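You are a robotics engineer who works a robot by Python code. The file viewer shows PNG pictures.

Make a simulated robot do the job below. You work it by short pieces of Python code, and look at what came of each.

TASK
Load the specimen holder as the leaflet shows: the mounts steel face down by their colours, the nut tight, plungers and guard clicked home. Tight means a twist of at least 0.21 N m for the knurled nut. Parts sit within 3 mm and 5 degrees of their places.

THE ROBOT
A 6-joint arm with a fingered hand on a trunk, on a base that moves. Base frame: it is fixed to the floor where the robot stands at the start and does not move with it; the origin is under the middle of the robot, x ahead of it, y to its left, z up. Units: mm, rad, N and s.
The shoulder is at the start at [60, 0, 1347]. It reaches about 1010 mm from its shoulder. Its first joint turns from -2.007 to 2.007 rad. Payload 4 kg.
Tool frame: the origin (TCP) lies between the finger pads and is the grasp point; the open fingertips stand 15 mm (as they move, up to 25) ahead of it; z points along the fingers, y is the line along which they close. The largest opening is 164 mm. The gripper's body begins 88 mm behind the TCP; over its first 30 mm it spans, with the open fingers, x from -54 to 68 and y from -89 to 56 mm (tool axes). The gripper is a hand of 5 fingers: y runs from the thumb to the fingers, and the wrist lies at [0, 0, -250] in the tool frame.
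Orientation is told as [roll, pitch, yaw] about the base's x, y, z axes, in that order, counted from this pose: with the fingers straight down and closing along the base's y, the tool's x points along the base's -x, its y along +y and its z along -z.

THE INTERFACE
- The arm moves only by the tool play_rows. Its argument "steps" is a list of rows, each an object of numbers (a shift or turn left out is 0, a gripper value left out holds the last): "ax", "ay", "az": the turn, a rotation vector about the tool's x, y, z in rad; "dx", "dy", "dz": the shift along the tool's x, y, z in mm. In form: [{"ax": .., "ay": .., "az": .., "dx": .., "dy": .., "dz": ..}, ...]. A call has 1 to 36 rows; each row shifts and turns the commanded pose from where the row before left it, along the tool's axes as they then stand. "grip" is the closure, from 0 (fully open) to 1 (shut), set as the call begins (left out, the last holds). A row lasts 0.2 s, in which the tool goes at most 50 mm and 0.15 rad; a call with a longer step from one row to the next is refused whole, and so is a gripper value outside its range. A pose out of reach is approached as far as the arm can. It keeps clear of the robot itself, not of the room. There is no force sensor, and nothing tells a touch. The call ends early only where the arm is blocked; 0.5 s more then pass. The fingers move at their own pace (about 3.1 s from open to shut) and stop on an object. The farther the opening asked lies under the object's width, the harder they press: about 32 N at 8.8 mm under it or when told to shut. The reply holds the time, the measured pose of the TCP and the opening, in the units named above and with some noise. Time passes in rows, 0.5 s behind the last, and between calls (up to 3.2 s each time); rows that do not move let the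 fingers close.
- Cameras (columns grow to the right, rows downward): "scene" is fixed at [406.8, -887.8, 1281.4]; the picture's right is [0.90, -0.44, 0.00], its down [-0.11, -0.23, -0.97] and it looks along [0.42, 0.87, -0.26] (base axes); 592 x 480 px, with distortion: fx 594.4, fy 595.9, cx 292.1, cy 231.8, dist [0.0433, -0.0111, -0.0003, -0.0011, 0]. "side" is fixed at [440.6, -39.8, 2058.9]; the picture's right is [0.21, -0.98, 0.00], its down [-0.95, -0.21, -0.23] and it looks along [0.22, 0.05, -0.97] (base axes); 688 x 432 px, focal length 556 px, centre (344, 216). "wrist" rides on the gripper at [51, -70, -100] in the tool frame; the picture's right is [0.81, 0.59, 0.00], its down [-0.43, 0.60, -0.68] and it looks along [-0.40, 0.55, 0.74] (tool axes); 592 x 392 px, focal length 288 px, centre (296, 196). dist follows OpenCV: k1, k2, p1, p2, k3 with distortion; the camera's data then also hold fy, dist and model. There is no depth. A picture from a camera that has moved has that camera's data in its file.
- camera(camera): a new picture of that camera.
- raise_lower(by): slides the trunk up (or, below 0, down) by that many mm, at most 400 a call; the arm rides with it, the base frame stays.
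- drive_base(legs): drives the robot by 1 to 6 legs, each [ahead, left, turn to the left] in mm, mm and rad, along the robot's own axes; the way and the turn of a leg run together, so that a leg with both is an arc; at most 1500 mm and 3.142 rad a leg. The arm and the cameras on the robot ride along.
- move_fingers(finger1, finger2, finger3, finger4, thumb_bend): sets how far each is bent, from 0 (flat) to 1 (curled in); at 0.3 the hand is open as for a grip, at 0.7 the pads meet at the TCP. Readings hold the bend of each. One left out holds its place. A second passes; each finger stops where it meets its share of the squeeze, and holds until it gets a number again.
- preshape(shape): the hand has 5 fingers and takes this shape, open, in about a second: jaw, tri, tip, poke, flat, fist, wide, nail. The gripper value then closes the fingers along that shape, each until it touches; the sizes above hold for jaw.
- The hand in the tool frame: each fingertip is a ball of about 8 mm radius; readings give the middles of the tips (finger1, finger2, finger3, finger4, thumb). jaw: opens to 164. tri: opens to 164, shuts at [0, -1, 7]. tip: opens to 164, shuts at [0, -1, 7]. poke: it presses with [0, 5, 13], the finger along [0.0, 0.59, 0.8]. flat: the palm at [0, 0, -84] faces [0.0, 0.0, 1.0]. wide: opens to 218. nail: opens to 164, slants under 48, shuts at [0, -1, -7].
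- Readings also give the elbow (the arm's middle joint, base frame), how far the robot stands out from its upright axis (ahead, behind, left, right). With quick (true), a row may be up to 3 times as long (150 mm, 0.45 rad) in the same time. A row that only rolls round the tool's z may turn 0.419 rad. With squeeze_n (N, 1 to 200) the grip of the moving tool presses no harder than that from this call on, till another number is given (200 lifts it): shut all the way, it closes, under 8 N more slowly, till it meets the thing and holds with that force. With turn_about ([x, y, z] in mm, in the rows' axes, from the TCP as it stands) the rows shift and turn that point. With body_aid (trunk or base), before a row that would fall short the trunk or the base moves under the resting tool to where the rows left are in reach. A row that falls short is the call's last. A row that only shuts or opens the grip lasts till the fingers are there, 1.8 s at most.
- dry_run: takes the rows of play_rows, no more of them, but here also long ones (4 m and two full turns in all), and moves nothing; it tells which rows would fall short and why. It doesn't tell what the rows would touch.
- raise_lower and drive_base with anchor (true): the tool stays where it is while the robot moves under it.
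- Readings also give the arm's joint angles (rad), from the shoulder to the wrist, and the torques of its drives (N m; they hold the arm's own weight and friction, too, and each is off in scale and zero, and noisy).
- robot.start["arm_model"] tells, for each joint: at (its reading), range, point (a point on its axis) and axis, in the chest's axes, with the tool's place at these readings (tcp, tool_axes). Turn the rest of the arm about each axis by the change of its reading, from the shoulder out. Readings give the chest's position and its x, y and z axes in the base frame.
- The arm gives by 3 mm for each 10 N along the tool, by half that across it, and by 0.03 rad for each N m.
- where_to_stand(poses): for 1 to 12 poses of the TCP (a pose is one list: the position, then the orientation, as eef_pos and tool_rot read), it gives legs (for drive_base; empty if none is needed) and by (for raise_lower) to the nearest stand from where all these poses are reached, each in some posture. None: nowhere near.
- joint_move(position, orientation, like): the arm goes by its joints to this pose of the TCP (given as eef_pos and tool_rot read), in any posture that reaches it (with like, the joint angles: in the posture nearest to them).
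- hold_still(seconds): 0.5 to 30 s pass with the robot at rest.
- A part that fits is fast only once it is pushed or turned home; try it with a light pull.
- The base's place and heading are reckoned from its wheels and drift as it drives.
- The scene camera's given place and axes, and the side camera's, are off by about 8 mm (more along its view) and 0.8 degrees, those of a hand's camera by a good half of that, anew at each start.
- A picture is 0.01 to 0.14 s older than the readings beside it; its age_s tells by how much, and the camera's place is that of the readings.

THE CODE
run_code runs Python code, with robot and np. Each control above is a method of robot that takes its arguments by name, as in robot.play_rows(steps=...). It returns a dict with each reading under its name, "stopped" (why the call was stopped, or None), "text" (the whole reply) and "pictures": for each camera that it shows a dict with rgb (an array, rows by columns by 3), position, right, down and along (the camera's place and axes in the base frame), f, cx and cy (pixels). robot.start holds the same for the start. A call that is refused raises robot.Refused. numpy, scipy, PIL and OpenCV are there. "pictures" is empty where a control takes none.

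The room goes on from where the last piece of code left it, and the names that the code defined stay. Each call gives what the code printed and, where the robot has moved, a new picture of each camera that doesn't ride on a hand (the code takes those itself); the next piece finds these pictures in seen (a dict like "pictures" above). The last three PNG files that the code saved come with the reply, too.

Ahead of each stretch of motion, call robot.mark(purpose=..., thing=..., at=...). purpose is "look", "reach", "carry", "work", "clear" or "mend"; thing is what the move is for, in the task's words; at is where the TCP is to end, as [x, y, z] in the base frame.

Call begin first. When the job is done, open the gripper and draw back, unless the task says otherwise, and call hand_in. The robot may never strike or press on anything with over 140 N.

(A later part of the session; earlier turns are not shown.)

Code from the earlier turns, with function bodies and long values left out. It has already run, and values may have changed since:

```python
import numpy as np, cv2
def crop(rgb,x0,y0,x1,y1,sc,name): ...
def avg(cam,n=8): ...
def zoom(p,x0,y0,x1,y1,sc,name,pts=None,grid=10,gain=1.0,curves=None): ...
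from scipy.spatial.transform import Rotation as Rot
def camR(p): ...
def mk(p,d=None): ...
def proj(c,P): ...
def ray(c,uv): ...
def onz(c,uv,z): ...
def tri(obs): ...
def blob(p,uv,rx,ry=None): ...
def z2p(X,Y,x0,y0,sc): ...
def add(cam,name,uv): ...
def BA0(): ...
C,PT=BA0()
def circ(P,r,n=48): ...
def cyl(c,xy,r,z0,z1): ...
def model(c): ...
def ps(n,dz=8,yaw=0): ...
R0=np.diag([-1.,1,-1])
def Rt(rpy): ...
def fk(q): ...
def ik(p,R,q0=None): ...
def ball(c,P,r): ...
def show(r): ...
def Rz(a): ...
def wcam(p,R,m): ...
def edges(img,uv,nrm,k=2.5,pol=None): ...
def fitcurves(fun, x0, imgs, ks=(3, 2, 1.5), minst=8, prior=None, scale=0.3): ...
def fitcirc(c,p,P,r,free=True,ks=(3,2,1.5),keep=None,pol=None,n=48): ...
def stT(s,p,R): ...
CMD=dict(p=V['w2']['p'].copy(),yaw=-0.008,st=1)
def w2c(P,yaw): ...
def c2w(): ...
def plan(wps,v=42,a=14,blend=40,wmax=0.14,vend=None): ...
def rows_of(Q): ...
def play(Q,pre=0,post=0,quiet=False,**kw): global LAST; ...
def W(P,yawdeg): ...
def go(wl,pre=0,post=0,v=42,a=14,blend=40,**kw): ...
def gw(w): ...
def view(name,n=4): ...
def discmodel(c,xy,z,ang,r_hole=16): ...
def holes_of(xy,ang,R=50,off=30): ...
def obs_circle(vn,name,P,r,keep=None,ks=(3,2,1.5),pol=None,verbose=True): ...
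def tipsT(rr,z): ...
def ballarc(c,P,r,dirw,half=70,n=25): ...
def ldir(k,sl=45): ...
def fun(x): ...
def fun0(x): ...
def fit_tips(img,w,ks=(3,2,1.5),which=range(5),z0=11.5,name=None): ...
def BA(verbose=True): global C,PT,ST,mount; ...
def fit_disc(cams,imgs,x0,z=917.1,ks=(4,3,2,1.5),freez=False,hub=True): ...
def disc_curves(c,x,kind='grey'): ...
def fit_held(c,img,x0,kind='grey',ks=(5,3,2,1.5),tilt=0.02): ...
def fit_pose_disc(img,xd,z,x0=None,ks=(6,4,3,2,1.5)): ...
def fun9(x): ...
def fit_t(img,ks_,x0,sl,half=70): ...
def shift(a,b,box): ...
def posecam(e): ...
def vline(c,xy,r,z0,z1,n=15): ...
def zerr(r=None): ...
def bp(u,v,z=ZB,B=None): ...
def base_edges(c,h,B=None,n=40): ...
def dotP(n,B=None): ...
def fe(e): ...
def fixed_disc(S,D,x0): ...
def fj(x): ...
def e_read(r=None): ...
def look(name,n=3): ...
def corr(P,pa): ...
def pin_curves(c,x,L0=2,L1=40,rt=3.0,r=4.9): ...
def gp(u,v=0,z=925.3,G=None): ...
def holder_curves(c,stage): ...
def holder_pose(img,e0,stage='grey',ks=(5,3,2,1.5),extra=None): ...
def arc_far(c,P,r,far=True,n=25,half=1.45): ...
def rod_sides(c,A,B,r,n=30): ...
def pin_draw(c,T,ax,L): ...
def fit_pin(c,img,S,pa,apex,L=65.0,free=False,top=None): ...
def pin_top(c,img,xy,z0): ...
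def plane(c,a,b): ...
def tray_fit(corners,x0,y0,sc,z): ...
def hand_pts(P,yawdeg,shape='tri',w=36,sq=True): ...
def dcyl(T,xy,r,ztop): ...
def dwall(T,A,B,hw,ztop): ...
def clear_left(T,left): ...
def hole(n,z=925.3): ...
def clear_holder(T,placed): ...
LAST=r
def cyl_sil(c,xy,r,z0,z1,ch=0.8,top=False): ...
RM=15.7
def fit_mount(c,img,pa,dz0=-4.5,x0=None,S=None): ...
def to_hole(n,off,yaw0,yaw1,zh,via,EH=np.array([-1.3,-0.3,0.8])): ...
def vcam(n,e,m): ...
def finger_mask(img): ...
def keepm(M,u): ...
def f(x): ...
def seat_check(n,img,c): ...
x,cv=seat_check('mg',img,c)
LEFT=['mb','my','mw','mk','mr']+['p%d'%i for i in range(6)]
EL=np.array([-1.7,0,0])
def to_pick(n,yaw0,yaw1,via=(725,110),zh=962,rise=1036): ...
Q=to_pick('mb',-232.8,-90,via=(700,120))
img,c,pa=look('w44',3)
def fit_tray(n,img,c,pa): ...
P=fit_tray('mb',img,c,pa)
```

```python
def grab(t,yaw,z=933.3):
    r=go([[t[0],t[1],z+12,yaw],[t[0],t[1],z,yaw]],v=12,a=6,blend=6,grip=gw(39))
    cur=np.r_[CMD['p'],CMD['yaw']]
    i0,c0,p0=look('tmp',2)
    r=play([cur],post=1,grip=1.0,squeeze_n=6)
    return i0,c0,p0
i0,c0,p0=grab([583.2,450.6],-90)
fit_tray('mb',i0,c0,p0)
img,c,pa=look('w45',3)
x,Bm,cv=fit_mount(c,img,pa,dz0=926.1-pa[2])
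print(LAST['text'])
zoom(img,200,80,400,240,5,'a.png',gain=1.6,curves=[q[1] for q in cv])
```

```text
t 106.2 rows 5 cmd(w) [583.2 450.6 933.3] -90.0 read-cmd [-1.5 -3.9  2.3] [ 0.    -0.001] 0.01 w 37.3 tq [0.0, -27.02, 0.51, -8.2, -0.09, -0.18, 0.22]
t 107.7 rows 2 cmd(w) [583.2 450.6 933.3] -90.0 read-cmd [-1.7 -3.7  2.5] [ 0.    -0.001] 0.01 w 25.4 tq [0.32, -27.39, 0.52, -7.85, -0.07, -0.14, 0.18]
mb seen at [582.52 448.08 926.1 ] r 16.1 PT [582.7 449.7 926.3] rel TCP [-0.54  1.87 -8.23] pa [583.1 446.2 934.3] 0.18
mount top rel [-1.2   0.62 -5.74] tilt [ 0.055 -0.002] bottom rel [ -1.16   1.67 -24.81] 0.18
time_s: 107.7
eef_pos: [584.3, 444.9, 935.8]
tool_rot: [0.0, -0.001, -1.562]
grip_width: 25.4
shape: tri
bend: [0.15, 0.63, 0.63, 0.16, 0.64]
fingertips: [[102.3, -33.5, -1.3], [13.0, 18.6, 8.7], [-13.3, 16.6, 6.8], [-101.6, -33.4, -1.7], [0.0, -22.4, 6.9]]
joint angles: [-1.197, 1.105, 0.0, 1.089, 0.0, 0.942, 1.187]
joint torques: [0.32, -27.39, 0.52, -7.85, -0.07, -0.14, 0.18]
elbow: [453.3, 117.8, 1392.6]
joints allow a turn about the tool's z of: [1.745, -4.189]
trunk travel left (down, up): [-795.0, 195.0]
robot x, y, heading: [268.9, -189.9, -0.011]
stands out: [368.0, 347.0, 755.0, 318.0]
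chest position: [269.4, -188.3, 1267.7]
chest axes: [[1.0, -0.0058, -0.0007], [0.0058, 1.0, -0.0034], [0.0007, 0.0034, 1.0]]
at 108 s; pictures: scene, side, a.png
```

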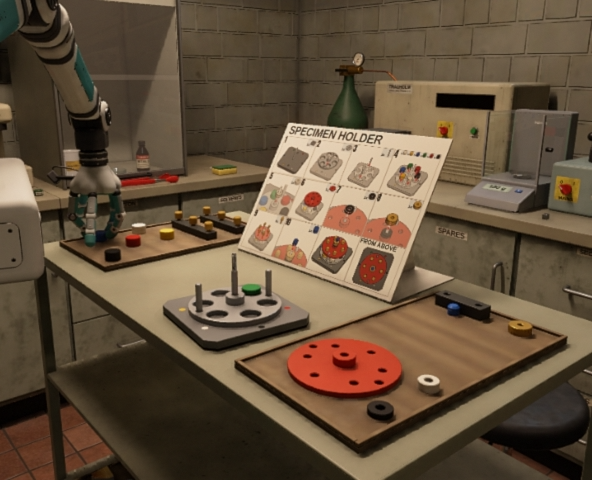

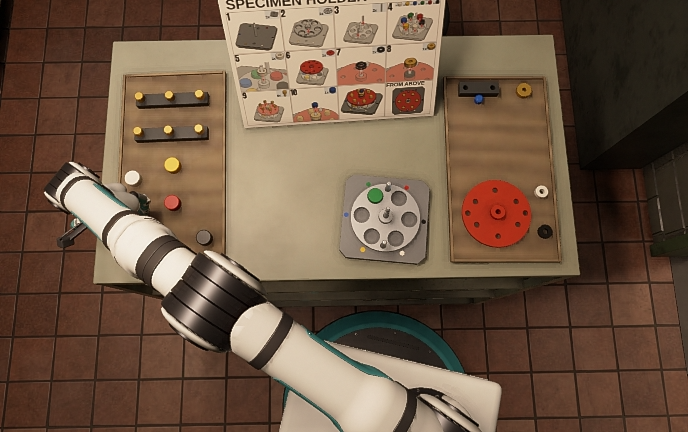

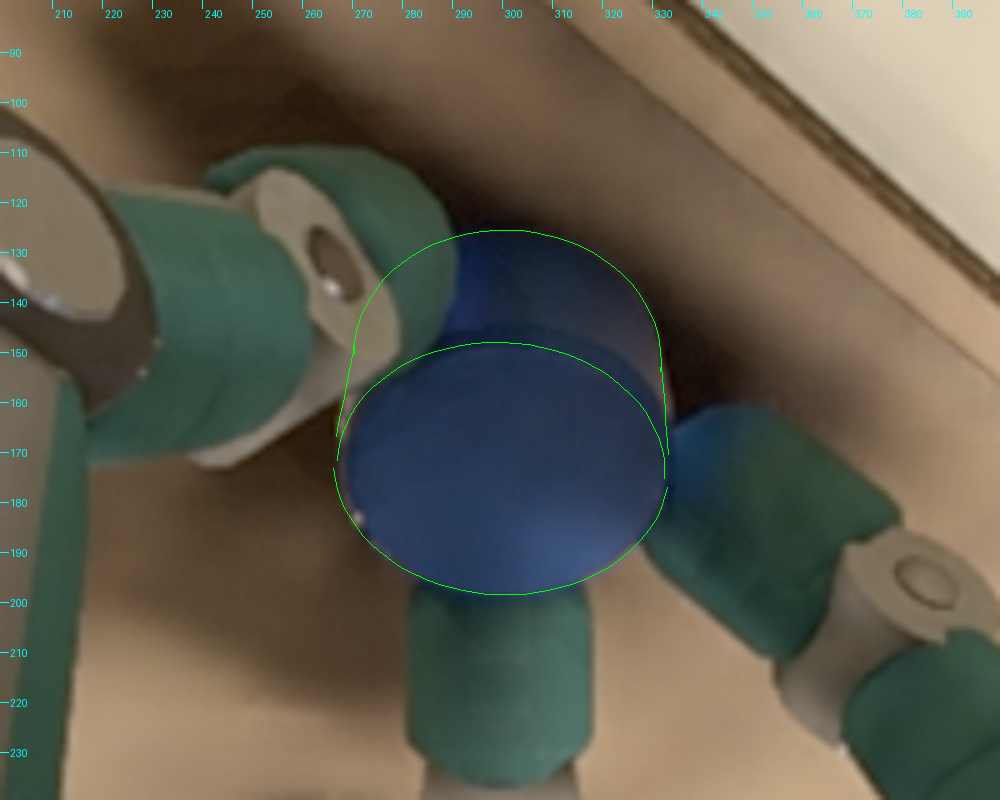

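```python
RM=16.0
x,Bm,cv=fit_mount(c,img,pa,dz0=926.1-pa[2])
zoom(img,240,100,360,220,7,'a.png',gain=2.2,curves=[q[1] for q in cv])
zoom(i0,240,100,360,220,7,'b.png',gain=2.2)
x,Bm0,cv=fit_mount(c0,i0,p0,dz0=926.1-p0[2])
for n_,yw in (('mb',-172.8),('mb',-175),('mb',-170)):
    print(yw,clear_holder(hand_pts(np.r_[hole(n_)[:2],947.5],yw,'tri',36,False),['mg']),clear_holder(hand_pts(np.r_[hole(n_)[:2],947.5],yw,'tri',27,True),['mg']))
```

```text
mount top rel [-1.59  1.72 -5.99] tilt [-0.032 -0.014] bottom rel [ -1.32   1.1  -25.08] 0.18
mount top rel [-1.35  2.51 -6.75] tilt [-0.033 -0.03 ] bottom rel [ -0.79   1.89 -25.83] 0.21
-172.8 {'mg': np.float64(0.4), 'hub': np.float64(4.7), 'disc': np.float64(0.4)} {'mg': np.float64(2.6), 'hub': np.float64(5.6), 'disc': np.float64(0.4)}
-175 {'mg': np.float64(1.4), 'hub': np.float64(3.4), 'disc': np.float64(0.4)} {'mg': np.float64(3.4), 'hub': np.float64(4.5), 'disc': np.float64(0.4)}
-170 {'mg': np.float64(-0.6), 'hub': np.float64(3.0), 'disc': np.float64(0.4)} {'mg': np.float64(1.7), 'hub': np.float64(4.1), 'disc': np.float64(0.4)}
at 108 s; pictures: a.png, b.png
```

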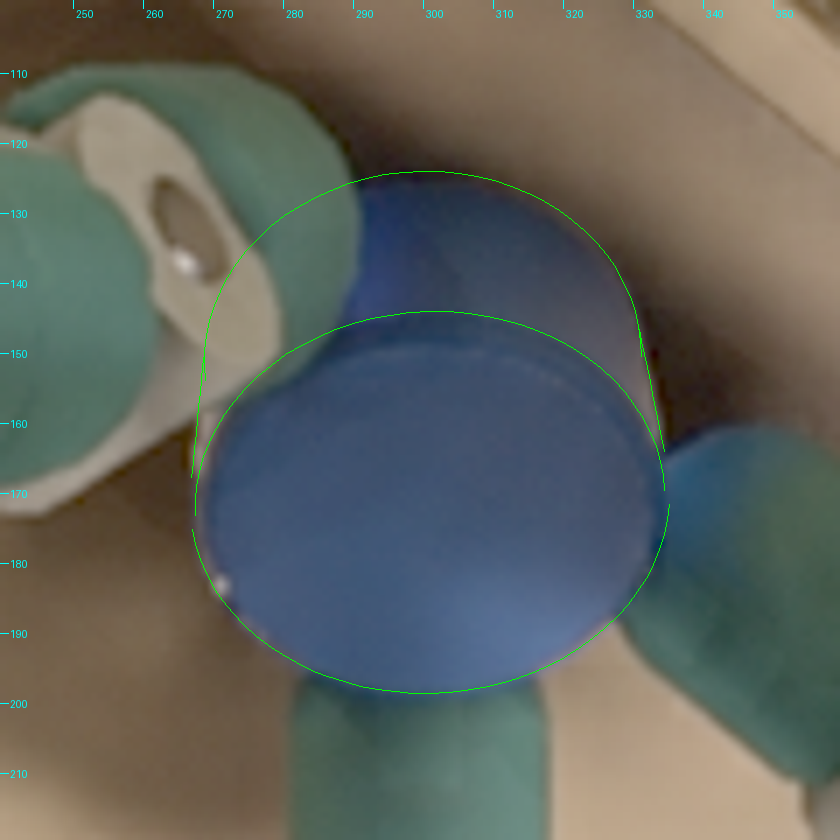

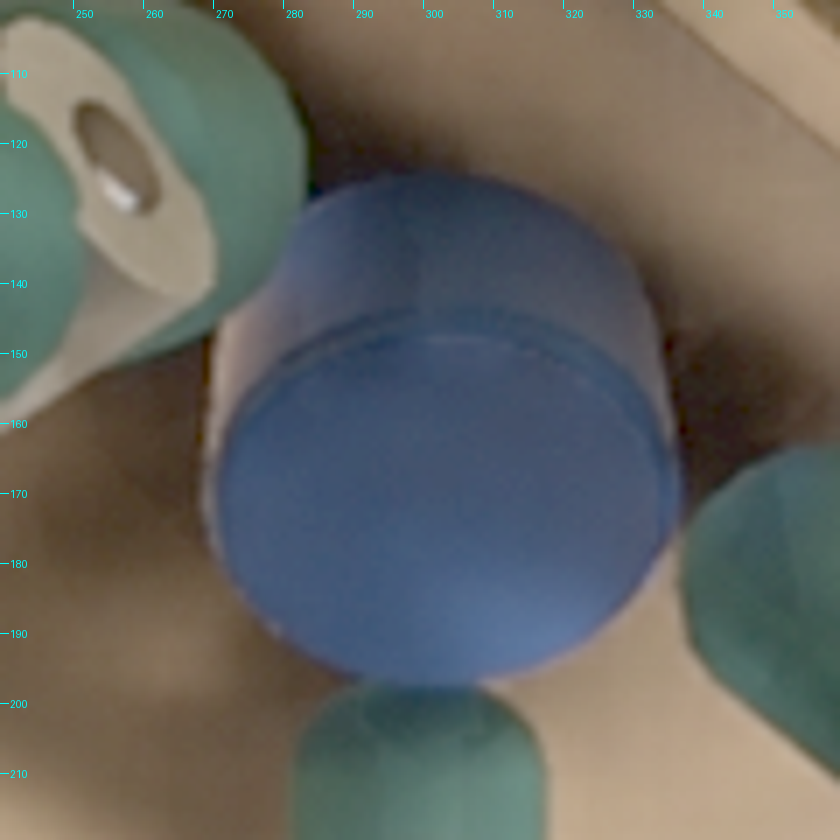

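```python
def above(n,dz0,name):
    img,c,pa=look(name,4)
    e,c,pa=holder_pose(img,e_read())
    S=avg('scene',8)
    x,Bm,cv=fit_mount(c,img,pa,dz0=dz0)
    print('pa',pa.round(2),'bottom-hole',(Bm-hole(n)).round(2))
    x2,Bm2,cv2_=fit_mount(c,img,pa,x0=x,S=S)
    print('with scene: bottom-hole',(Bm2-hole(n)).round(2))
    zoom(img,230,90,370,220,6,'a.png',gain=1.8,curves=[q[1] for q in cv]+[proj(c,circ(hole(n),17,64))])
    zoom(img,0,0,592,392,1.6,'b.png',grid=50)
    return img,c,pa,x,Bm,Bm2
robot.mark(purpose='carry',thing='blue mount',at=[float(v) for v in w2c(np.r_[hole('mb')[:2],948],0)[0]])
r=to_hole('mb',np.array([-1.0,1.2]),-90,-175,956,(680,120))
img,c,pa,x,Bm,Bm2=above('mb',-6.5,'w46')
```

```text
t 111.9 rows 19 cmd(w) [702.5 -17.8 955.2] -175.0 read-cmd [-1.3 -0.4  2.3] [ 0.    -0.005] 0.002 w 27.0 tq [0.43, -16.65, 0.45, -4.49, -0.09, -0.23, 0.15]
pose e [ 0.09 -1.23  1.  ] [-0.005   0.0094 -0.0037] read [ 0.1 -0.9  1. ] 0.42
mount top rel [ 0.58 -0.23 -7.53] tilt [0.006 0.02 ] bottom rel [  0.19  -0.11 -26.63] 0.2
pa [702.61 -19.03 956.2 ] bottom-hole [ 0.47 -2.15  4.27]
mount top rel [ 0.73  0.65 -6.36] tilt [0.01  0.005] bottom rel [  0.62   0.83 -25.46] 0.33
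with scene: bottom-hole [ 0.9  -1.2   5.44]
at 112 s; pictures: scene, side, a.png, b.png
```

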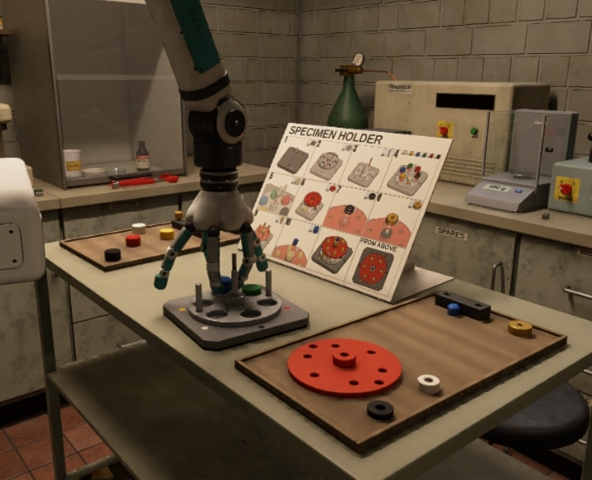

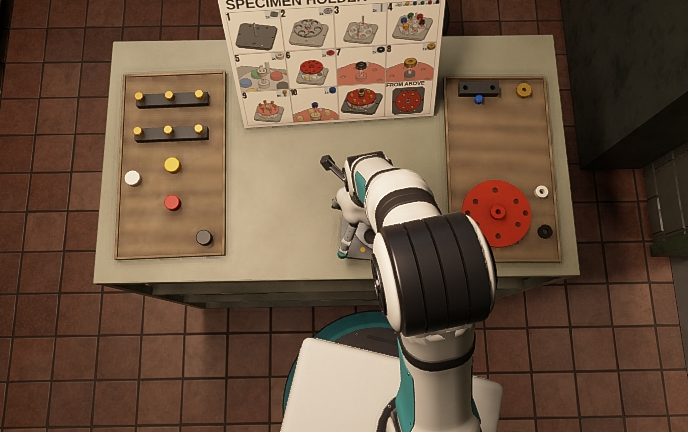

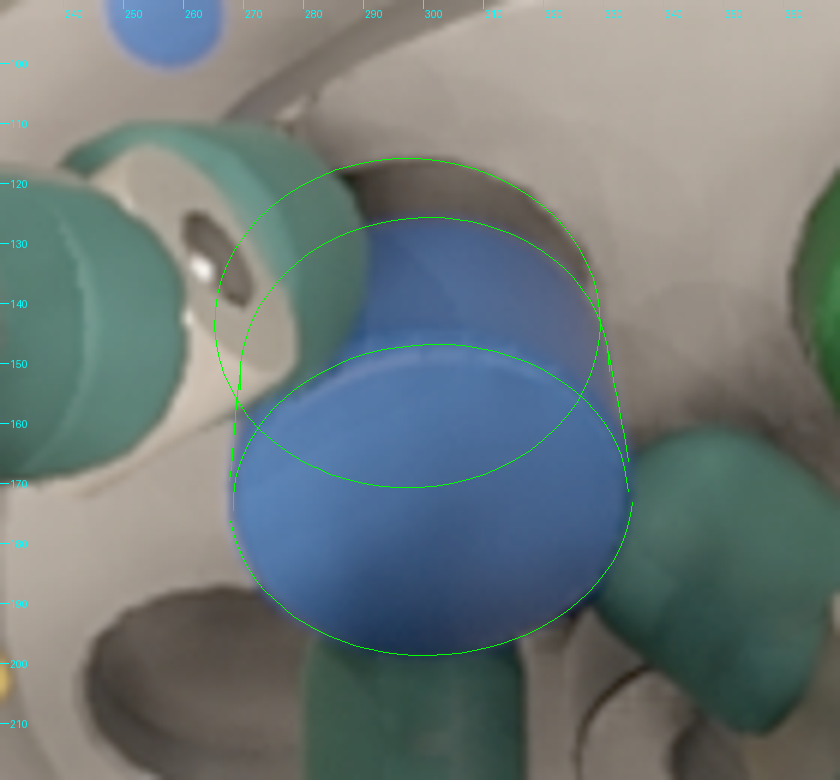

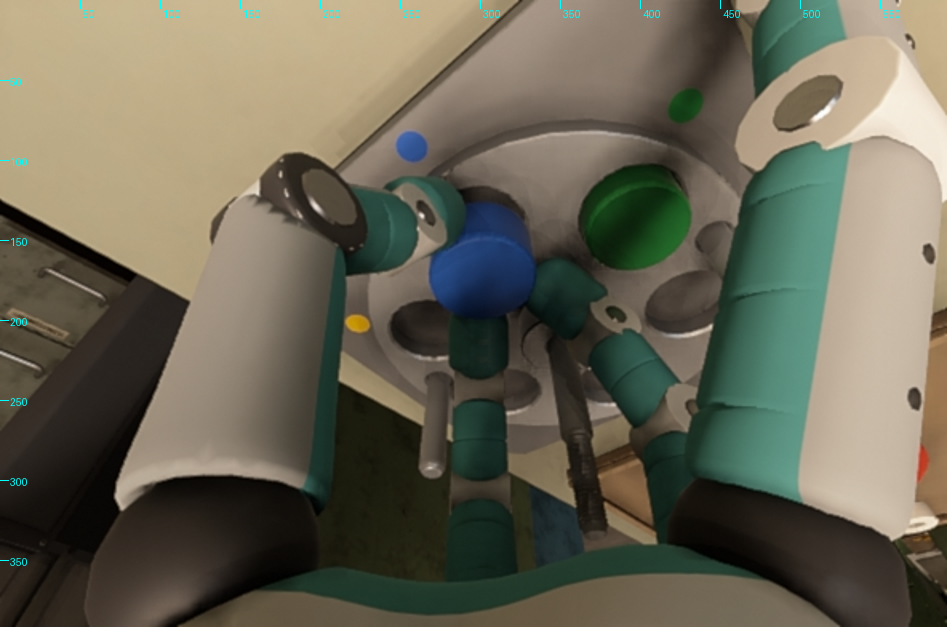

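```python
def lower(n,dxy,ztcp,yaw,name,dz0):
    pc,yc=c2w()
    r=go([[pc[0]+dxy[0],pc[1]+dxy[1],pc[2]-2.5,yaw],[pc[0]+dxy[0],pc[1]+dxy[1],ztcp,yaw]],v=3.5,a=3,blend=1,post=0)
    img,c,pa=look(name,3)
    e,c,pa=holder_pose(img,e_read())
    x,Bm,cv=fit_mount(c,img,pa,dz0=dz0)
    print('pa',pa.round(2),'top-hole',(x[:3]-hole(n)).round(2))
    zoom(img,230,90,370,220,6,'a.png',gain=1.8,curves=[proj(c,circ(hole(n),17,64))])
    return img,c,pa,x
img,c,pa,x=lower('mb',(-0.2,1.7),947.6,-175,'w47',-7)
```

```text
t 112.9 rows 4 cmd(w) [702.3 -16.1 947.6] -175.0 read-cmd [-0.9 -2.2  2.3] [-0.001 -0.008] 0.002 w 27.0 tq [-0.02, -16.86, 0.54, -4.34, -0.14, -0.24, 0.21]
pose e [ 0.02 -1.69 -0.01] [-0.0052  0.0065 -0.0027] read [ 0.5 -2.7  1. ] 0.36
mount top rel [ 0.22  0.15 -8.29] tilt [-0.096 -0.002] bottom rel [  0.27  -1.68 -27.31] 0.31
pa [702.34 -17.78 947.59] top-hole [ 0.23 -0.65 14.  ]
at 113 s; pictures: scene, side, a.png
```

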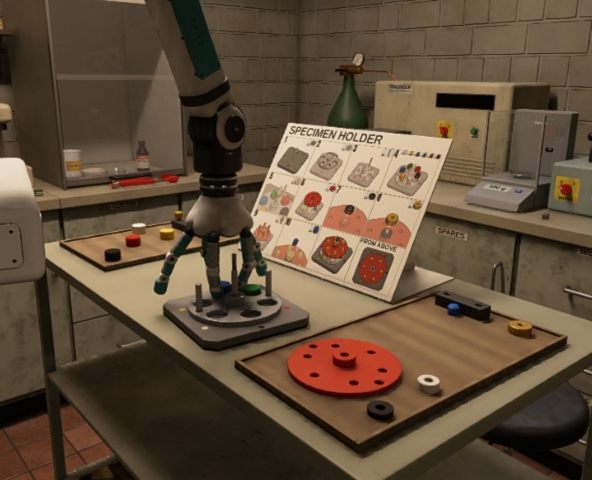

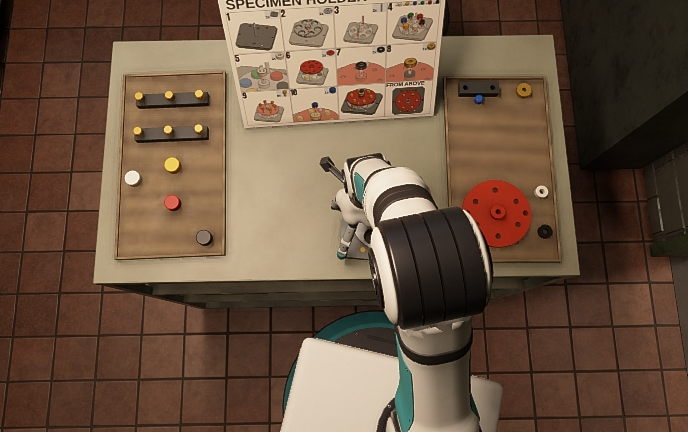

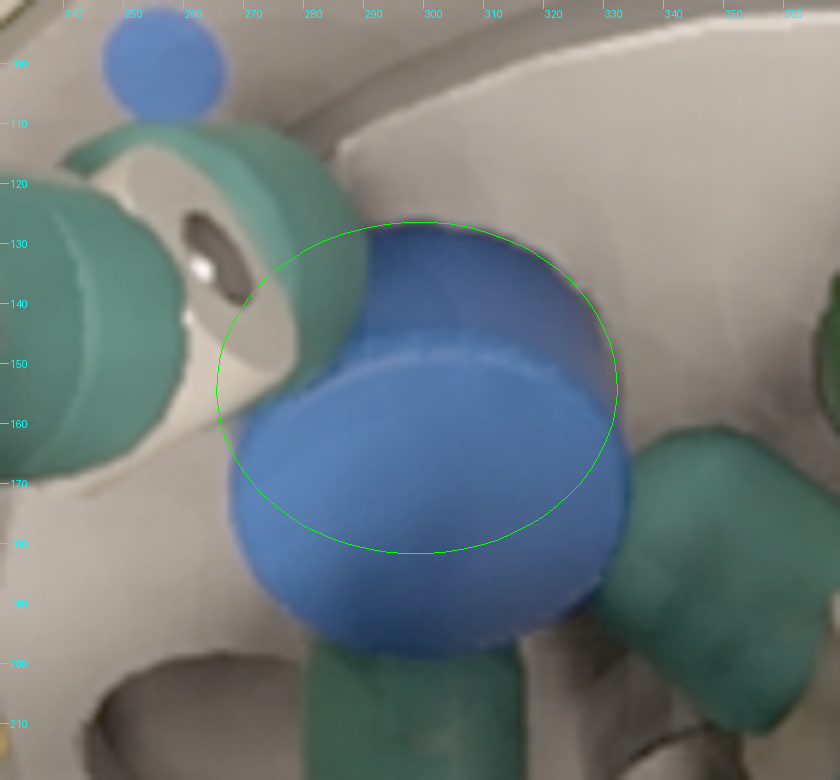

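```python
def release(n,thing,name,w=35):
    robot.mark(purpose='clear',thing=thing,at=[float(v) for v in CMD['p']])
    cur=np.r_[CMD['p'],CMD['yaw']]
    r=play([cur],grip=gw(w))
    img,c,pa=look(name,3); e,c,pa=holder_pose(img,e_read())
    x,cv=seat_check(n,img,c); zoom(img,200,80,400,240,4,'r.png',gain=1.6,curves=cv); return x,pa
x,pa=release('mb','blue mount','w48')
LEFT.remove('mb')
for yw in (-150,-140,-130,-120,-115,-110,-100): print(yw,clear_left(hand_pts([*PT['my'][:2],933],yw,'tri',38),[k for k in LEFT if k!='my']))
for z in (947,960,980,1000,1020): print(z,clear_holder(hand_pts([pa[0],pa[1],z],-175,'tri',35,False),['mg','mb']))
```

```text
t 114.4 rows 1 cmd(w) [702.3 -16.1 947.6] -175.0 read-cmd [-0.8 -2.2  2.6] [-0.001 -0.005] 0.001 w 33.8 tq [0.3, -15.9, 0.38, -4.45, -0.07, -0.14, 0.18]
pose e [-0.02 -1.46  0.39] [-0.0033  0.0071 -0.003 ] read [ 0.6 -2.7  1.3] 0.4
mb seated top z,r [933.64  15.92] 0.17
-150 (np.float64(-12.3), 'rackB')
-140 (np.float64(-16.28571428571438), 'p3')
-130 (np.float64(-7.263304297434342), 'rackB')
-120 (np.float64(7.805940258659735), 'rackB')
-115 (np.float64(6.363385464603194), 'p4')
-110 (np.float64(5.143355586555881), 'p4')
-100 (np.float64(5.9936832614867335), 'p4')
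947 {'mg': np.float64(1.5), 'mb': np.float64(2.0), 'hub': np.float64(3.0), 'disc': np.float64(-0.1)}
960 {'hub': np.float64(7.5)}
980 {}
1000 {}
1020 {}
at 114 s; pictures: scene, side, r.png
```

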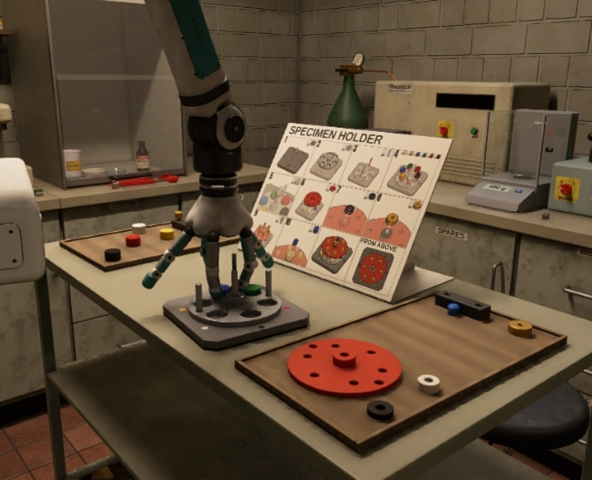

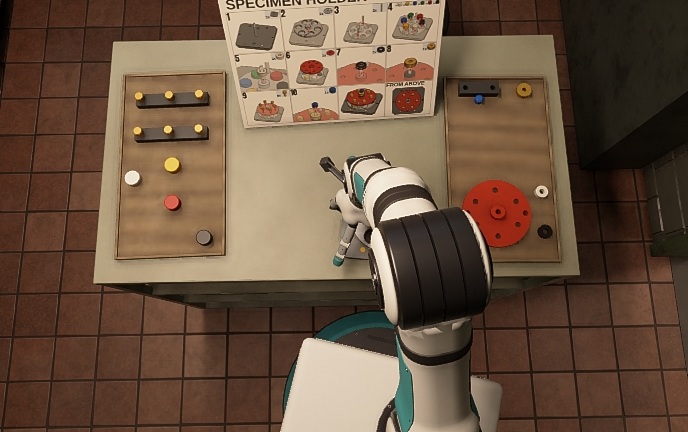

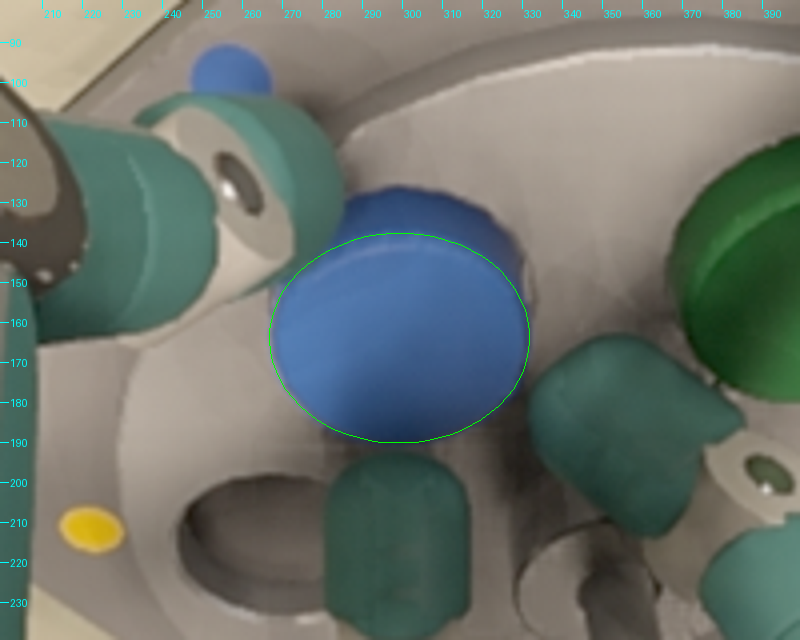

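```python
EL=np.array([-0.8,-1.5,0])
def path_clear(Q,left,placed,w=36,shape='tri',sq=False):
    out=[]
    for q in Q:
        p,R=stT(ST[CMD['st']],q[:3],Rz(q[3])@R0); T=hand_pts(p,np.degrees(q[3]+ST[CMD['st']][3]),shape,w,sq)
        a=clear_left(T,left); b=clear_holder(T,placed)
        out.append((p.round(0),round(float(a[0]),1),a[1],b))
    return out
Q=to_pick('my',-175,-118,via=(695,150))
for o in path_clear(Q,LEFT,['mg','mb']):
    if o[1]<15 or o[3]: print(o)
robot.mark(purpose='reach',thing='yellow mount',at=[float(v) for v in w2c(np.r_[PT['my'][:2],933],0)[0]])
r=play(Q)
img,c,pa=look('w49',3)
P=fit_tray('my',img,c,pa)
zoom(img,0,0,592,392,1.6,'a.png',grid=50,curves=[proj(c,circ(P,15.9,48))])
```

```text
(array([702., -16., 954.]), 228.0, 'wall1', {'mg': np.float64(4.6), 'mb': np.float64(4.6), 'hub': np.float64(6.0), 'disc': np.float64(6.7)})
t 118.3 rows 17 cmd(w) [721.5 403.5 962. ] -118.0 read-cmd [-4.3 -1.1 -0.4] [0.    0.002] 0.003 w 33.8 tq [0.78, -28.26, 0.46, -8.17, -0.04, -0.22, 0.15]
my seen at [719.01 400.89 926.1 ] r 15.76 PT [720.7 402.  926.3] rel TCP [  0.39  -1.03 -34.18] pa [718.6 401.9 960.3] 0.18
at 118 s; pictures: scene, side, a.png
```

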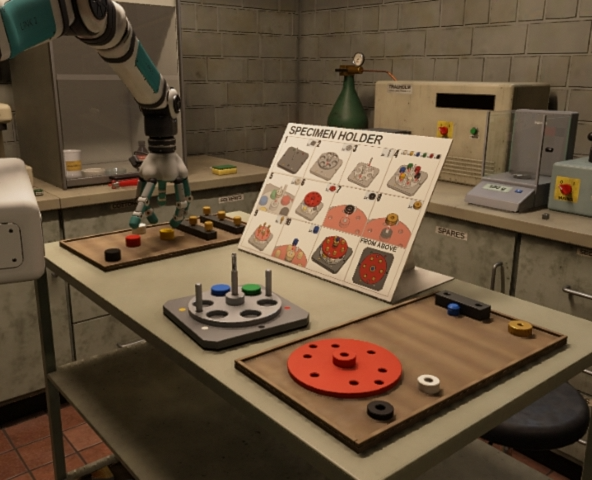

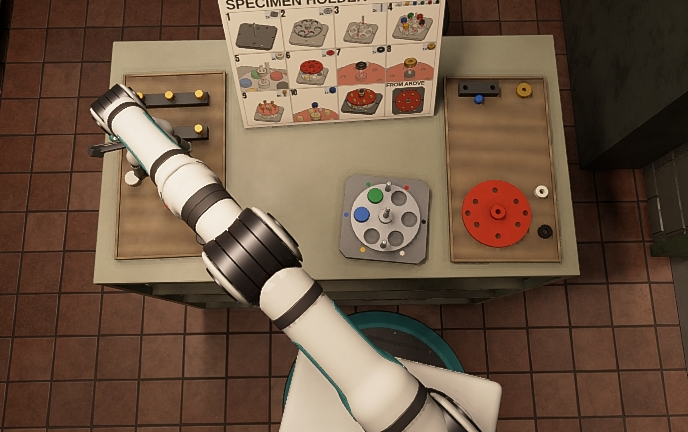

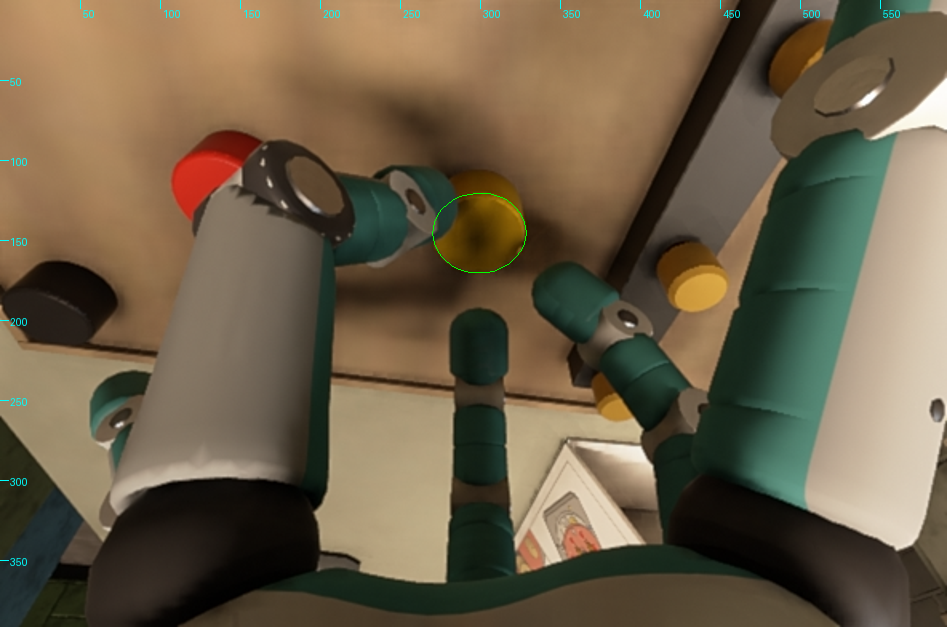

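```python
i0,c0,p0=grab([721.2,403.6],-118,z=933.3)
fit_tray('my',i0,c0,p0)
img,c,pa=look('w50',3)
x,Bm,cv=fit_mount(c,img,pa,dz0=926.1-pa[2])
print(LAST['fingertips'] if 'fingertips' in LAST else '')
zoom(img,200,80,400,240,5,'a.png',gain=1.6,curves=[q[1] for q in cv])
for yw in (-117,-115,-112.8):
    print(yw,clear_holder(hand_pts(np.r_[hole('my')[:2],947.5],yw,'tri',35,False),['mg','mb']),clear_holder(hand_pts(np.r_[hole('my')[:2],947.5],yw,'tri',27,True),['mg','mb']))
```

```text
t 119.7 rows 5 cmd(w) [721.2 403.6 933.3] -118.0 read-cmd [-4.6  0.3 -0.4] [0. 0.] 0.003 w 37.3 tq [0.63, -27.8, 0.44, -8.39, -0.05, -0.2, 0.17]
t 121.2 rows 2 cmd(w) [721.2 403.6 933.3] -118.0 read-cmd [-4.4  0.3 -0.4] [0. 0.] 0.003 w 27.2 tq [0.45, -28.37, 0.55, -8.3, -0.07, -0.12, 0.18]
my seen at [719.38 402.51 926.1 ] r 15.02 PT [720.7 402.  926.3] rel TCP [ 1.35 -0.9  -5.48] pa [718.  403.4 931.6] 0.13
mount top rel [-0.73  0.27 -5.11] tilt [ 0.057 -0.04 ] bottom rel [  0.03   1.35 -24.16] 0.24
[[100.6, -32.9, -0.3], [13.0, 17.0, 6.2], [-12.1, 17.2, 6.4], [-99.9, -32.1, -0.1], [0.0, -22.6, 7.3]]
-117 {'mb': np.float64(2.5), 'hub': np.float64(2.3), 'disc': np.float64(0.4)} {'mb': np.float64(4.2), 'hub': np.float64(3.4), 'disc': np.float64(0.4)}
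-115 {'mb': np.float64(1.6), 'hub': np.float64(3.5), 'disc': np.float64(0.4)} {'mb': np.float64(3.4), 'hub': np.float64(4.4), 'disc': np.float64(0.4)}
-112.8 {'mb': np.float64(0.7), 'hub': np.float64(4.7), 'disc': np.float64(0.4)} {'mb': np.float64(2.6), 'hub': np.float64(5.6), 'disc': np.float64(0.4)}
at 121 s; pictures: scene, side, a.png
```

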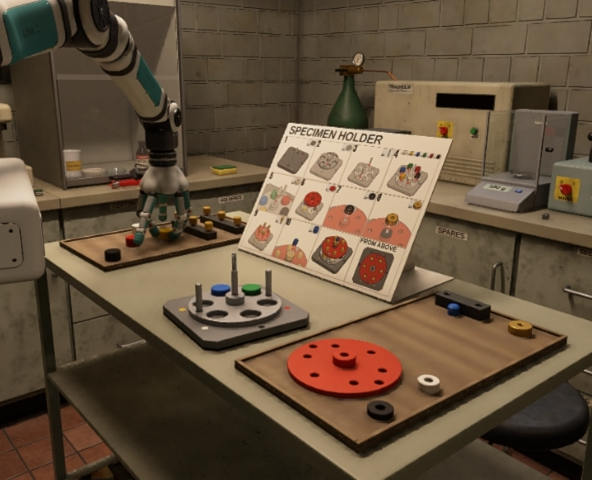

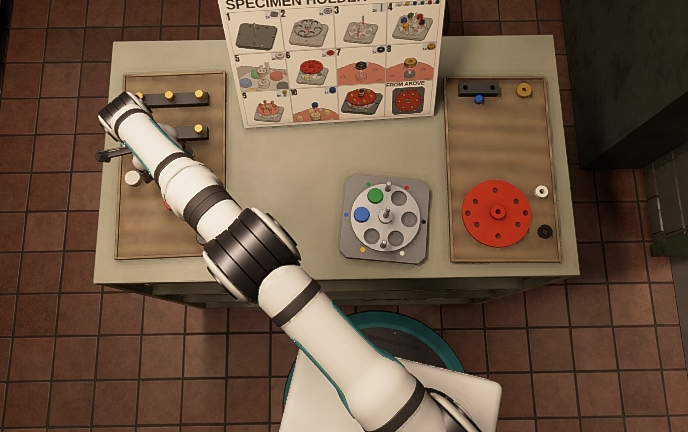

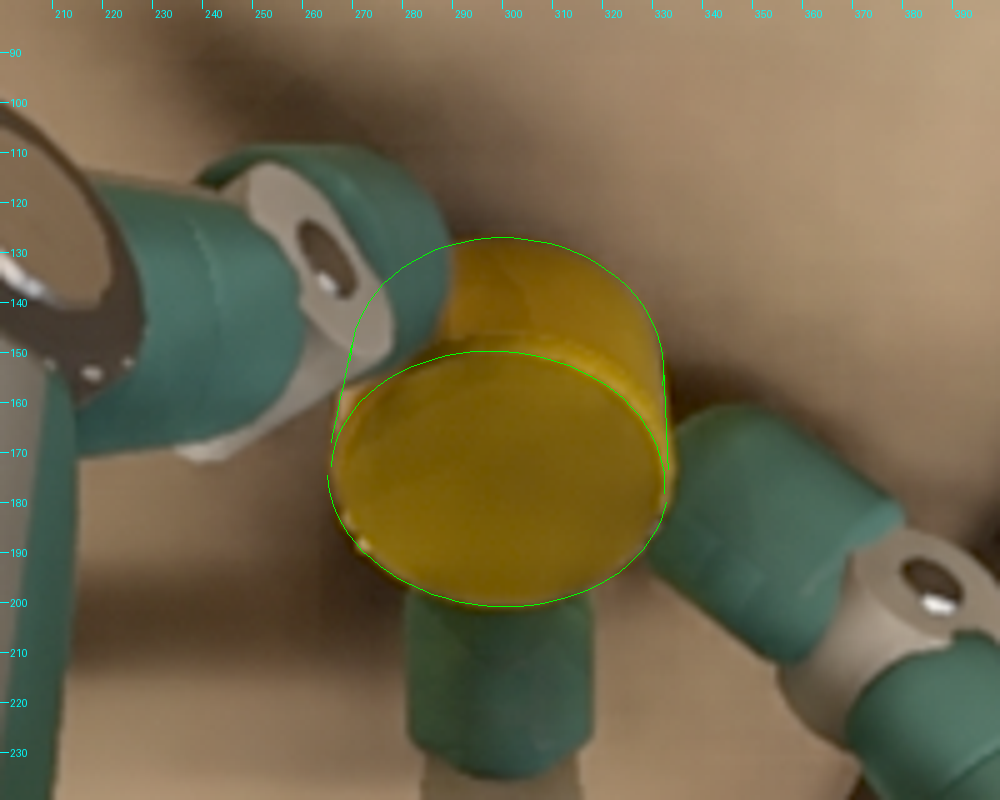

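```python
robot.mark(purpose='carry',thing='yellow mount',at=[float(v) for v in w2c(np.r_[hole('my')[:2],948],0)[0]])
r=to_hole('my',np.array([-0.4,0.7]),-118,-115.5,953.5,(680,130),EH=np.array([-0.5,-0.9,0.4]))
img,c,pa,x,Bm,Bm2=above('my',-5.3,'w51')
```

```text
t 125.1 rows 18 cmd(w) [663.4 -47.  953.1] -115.5 read-cmd [-0.9 -1.5  1.2] [-0.002 -0.002] 0.004 w 27.2 tq [0.03, -14.65, 0.55, -3.76, -0.03, -0.2, 0.22]
pose e [-0.21 -0.77  0.68] [-0.0069  0.0013  0.0004] read [ 0.5 -2.  -0.1] 0.33
mount top rel [-0.33  1.33 -5.54] tilt [-0.054 -0.037] bottom rel [  0.38   0.3  -24.6 ] 0.17
pa [663.22 -47.78 953.78] bottom-hole [ 1.1  -0.25  3.88]
mount top rel [-0.47  1.66 -4.91] tilt [-0.046 -0.021] bottom rel [ -0.06   0.79 -23.99] 0.26
with scene: bottom-hole [0.66 0.24 4.49]
at 125 s; pictures: scene, side, a.png, b.png
```

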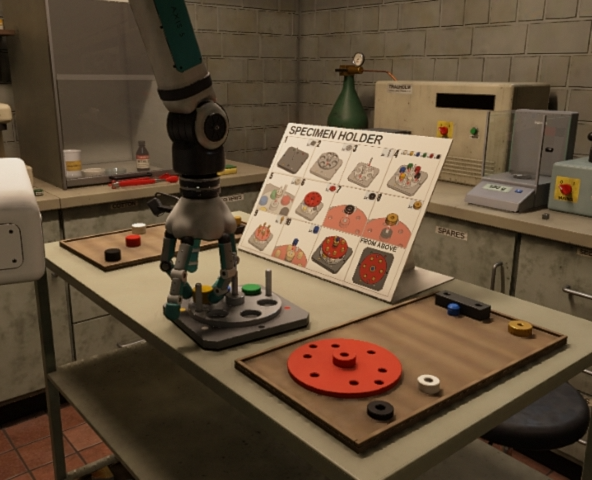

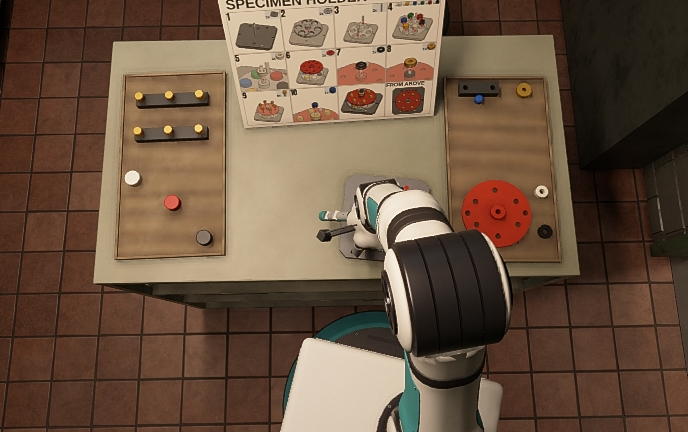

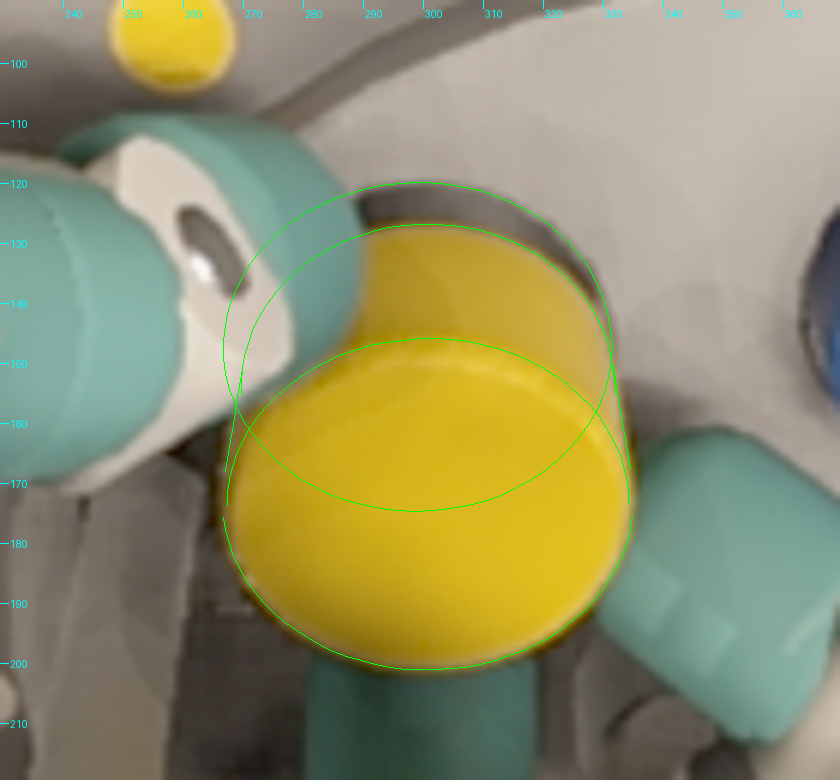

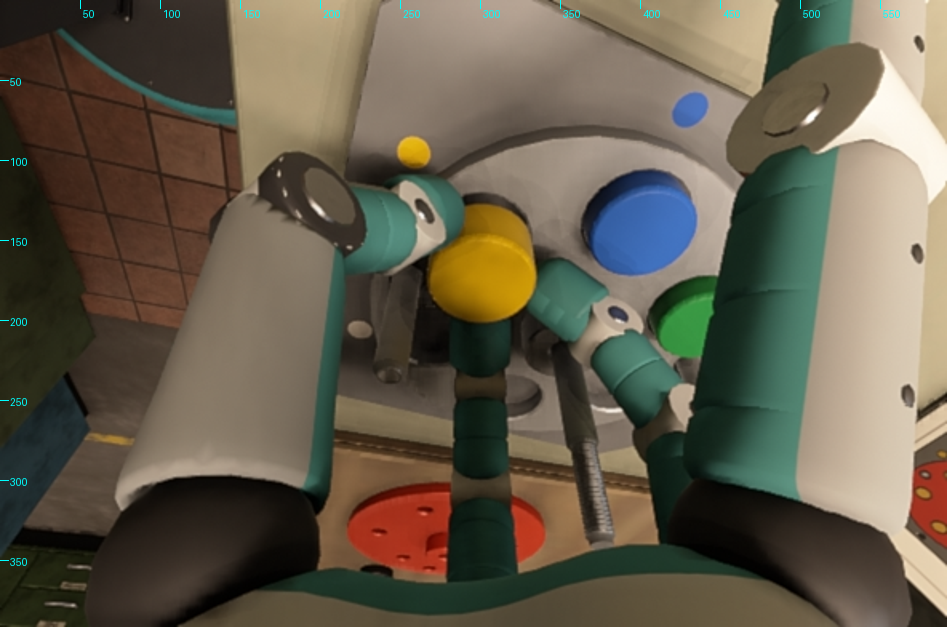

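```python
img,c,pa,x=lower('my',(-0.6,0.1),947.2,-115.5,'w52',-5.4)
d=x[:3]-hole('my')
if d[2]<18 and np.hypot(d[0],d[1])<2:
    x,pa=release('my','yellow mount','w53')
LEFT.remove('my')
for yw in (-120,-110,-100,-90,-80,-70,-60,-50): print(yw,clear_left(hand_pts([*PT['mw'][:2],933],yw,'tri',38),[k for k in LEFT if k!='mw']))
```

```text
t 126.1 rows 3 cmd(w) [662.8 -46.9 947.2] -115.5 read-cmd [-1.9 -2.5  1.3] [-0.002 -0.001] 0.004 w 27.2 tq [-0.11, -13.78, 0.44, -3.6, -0.13, -0.02, 0.22]
pose e [-0.41 -1.65  0.43] [-0.0031 -0.0028  0.0025] read [-0.5 -3.   0. ] 0.35
mount top rel [-0.7   1.85 -4.8 ] tilt [-0.043 -0.031] bottom rel [ -0.12   1.03 -23.87] 0.22
pa [662.42 -48.56 947.63] top-hole [-0.78  0.51 17.53]
t 127.6 rows 1 cmd(w) [662.8 -46.9 947.2] -115.5 read-cmd [-2.1 -2.5  1.4] [-0.002 -0.001] 0.004 w 34.0 tq [0.21, -13.95, 0.47, -3.81, -0.08, -0.09, 0.19]
pose e [-0.66 -1.22  0.41] [-0.0021  0.003   0.0021] read [-0.7 -3.   0.1] 0.42
my seated top z,r [933.86  16.05] 0.21
-120 (np.float64(3.392587780363149), 'wall3')
-110 (np.float64(6.298208625129128), 'wall3')
-100 (np.float64(-7.269571307303089), 'mr')
-90 (np.float64(-12.400000000000023), 'mr')
-80 (np.float64(-5.170495106918526), 'mr')
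-70 (np.float64(4.629895036640701), 'wall3')
-60 (np.float64(2.210800139438783), 'wall3')
-50 (np.float64(0.7234664596692291), 'wall3')
at 128 s; pictures: scene, side, a.png, r.png
```

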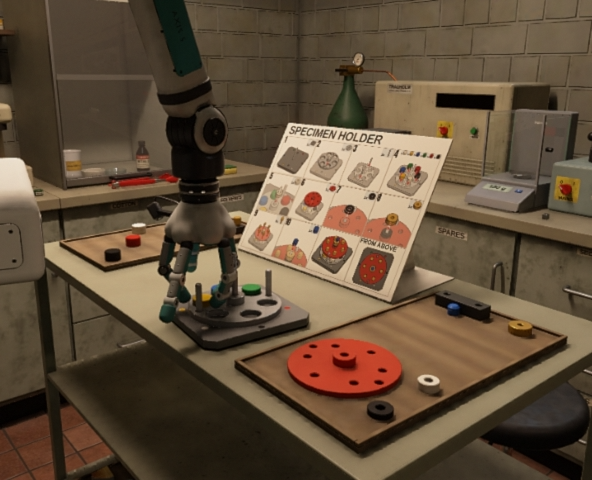

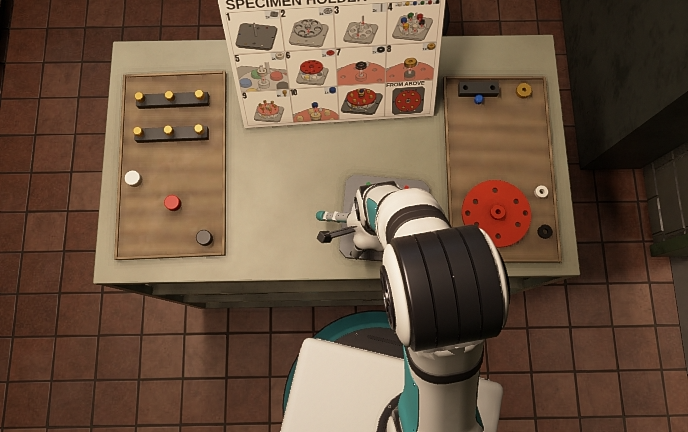

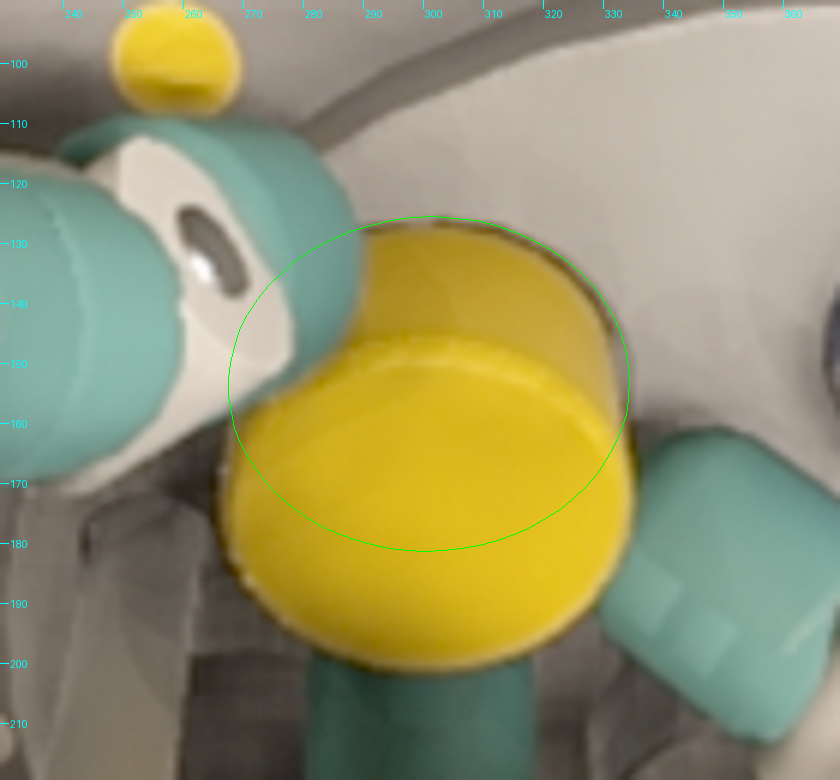

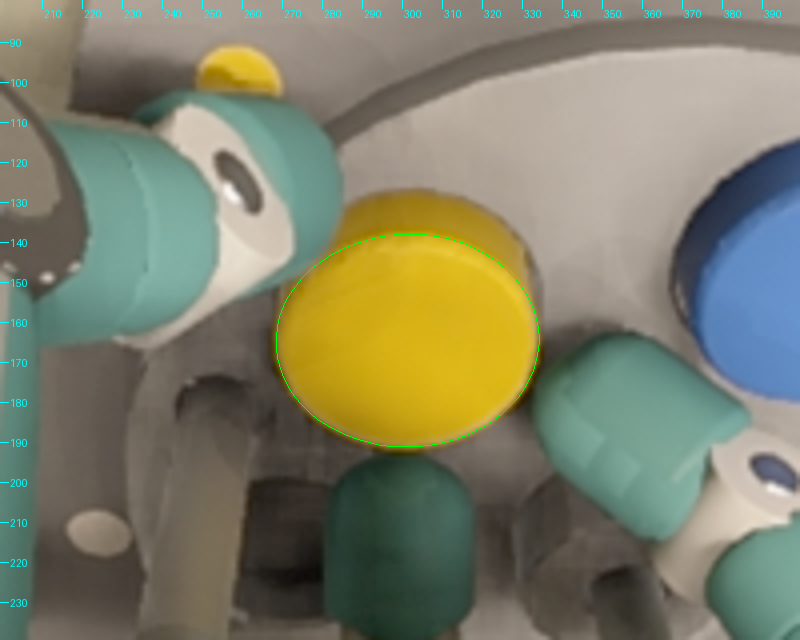

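```python
EL=np.array([-1.8,-1.0,0])
Q=to_pick('mw',-115.5,-110,via=(660,150))
Qd=np.r_[Q,[W([PT['mw'][0]+2,PT['mw'][1]+2,932],-110)]]
print(robot.dry_run(steps=rows_of(Qd))['text'][:300])
for o in path_clear(Q,LEFT,['mg','mb','my']):
    if o[1]<15 or o[3]: print(o)
robot.mark(purpose='reach',thing='white mount',at=[float(v) for v in w2c(np.r_[PT['mw'][:2],933],0)[0]])
r=play(Q)
img,c,pa=look('w54',3)
P=fit_tray('mw',img,c,pa)
print(r['joint angles'])
zoom(img,0,0,592,392,1.6,'a.png',grid=50,curves=[proj(c,circ(P,15.9,48))])
```

```text
every row is in reach
fingertips at the last pose, as now bent (base frame): [[679.0, 587.0, 938.0], [700.0, 482.0, 926.0], [689.0, 454.0, 926.0], [606.0, 386.0, 938.0], [651.0, 484.0, 926.0]]
(array([663., -47., 953.]), 192.5, 'wall1', {'mb': np.float64(4.1), 'my': np.float64(4.7), 'hub': np.float64(4.8), 'disc': np.float64(6.0)})
t 132.8 rows 20 cmd(w) [675.6 477.  962. ] -110.0 read-cmd [-3.4 -0.9  2.1] [-0.008  0.   ] 0.003 w 34.0 tq [0.21, -29.22, 0.47, -8.57, -0.06, -0.21, 0.23]
mw seen at [673.33 475.1  926.1 ] r 15.39 PT [673.8 476.  926.3] rel TCP [ -0.28  -0.54 -36.74] pa [673.6 475.6 962.8] 0.44
[-1.094, 1.339, 0.0, 0.564, 0.007, 1.237, 1.435]
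at 133 s; pictures: scene, side, a.png
```

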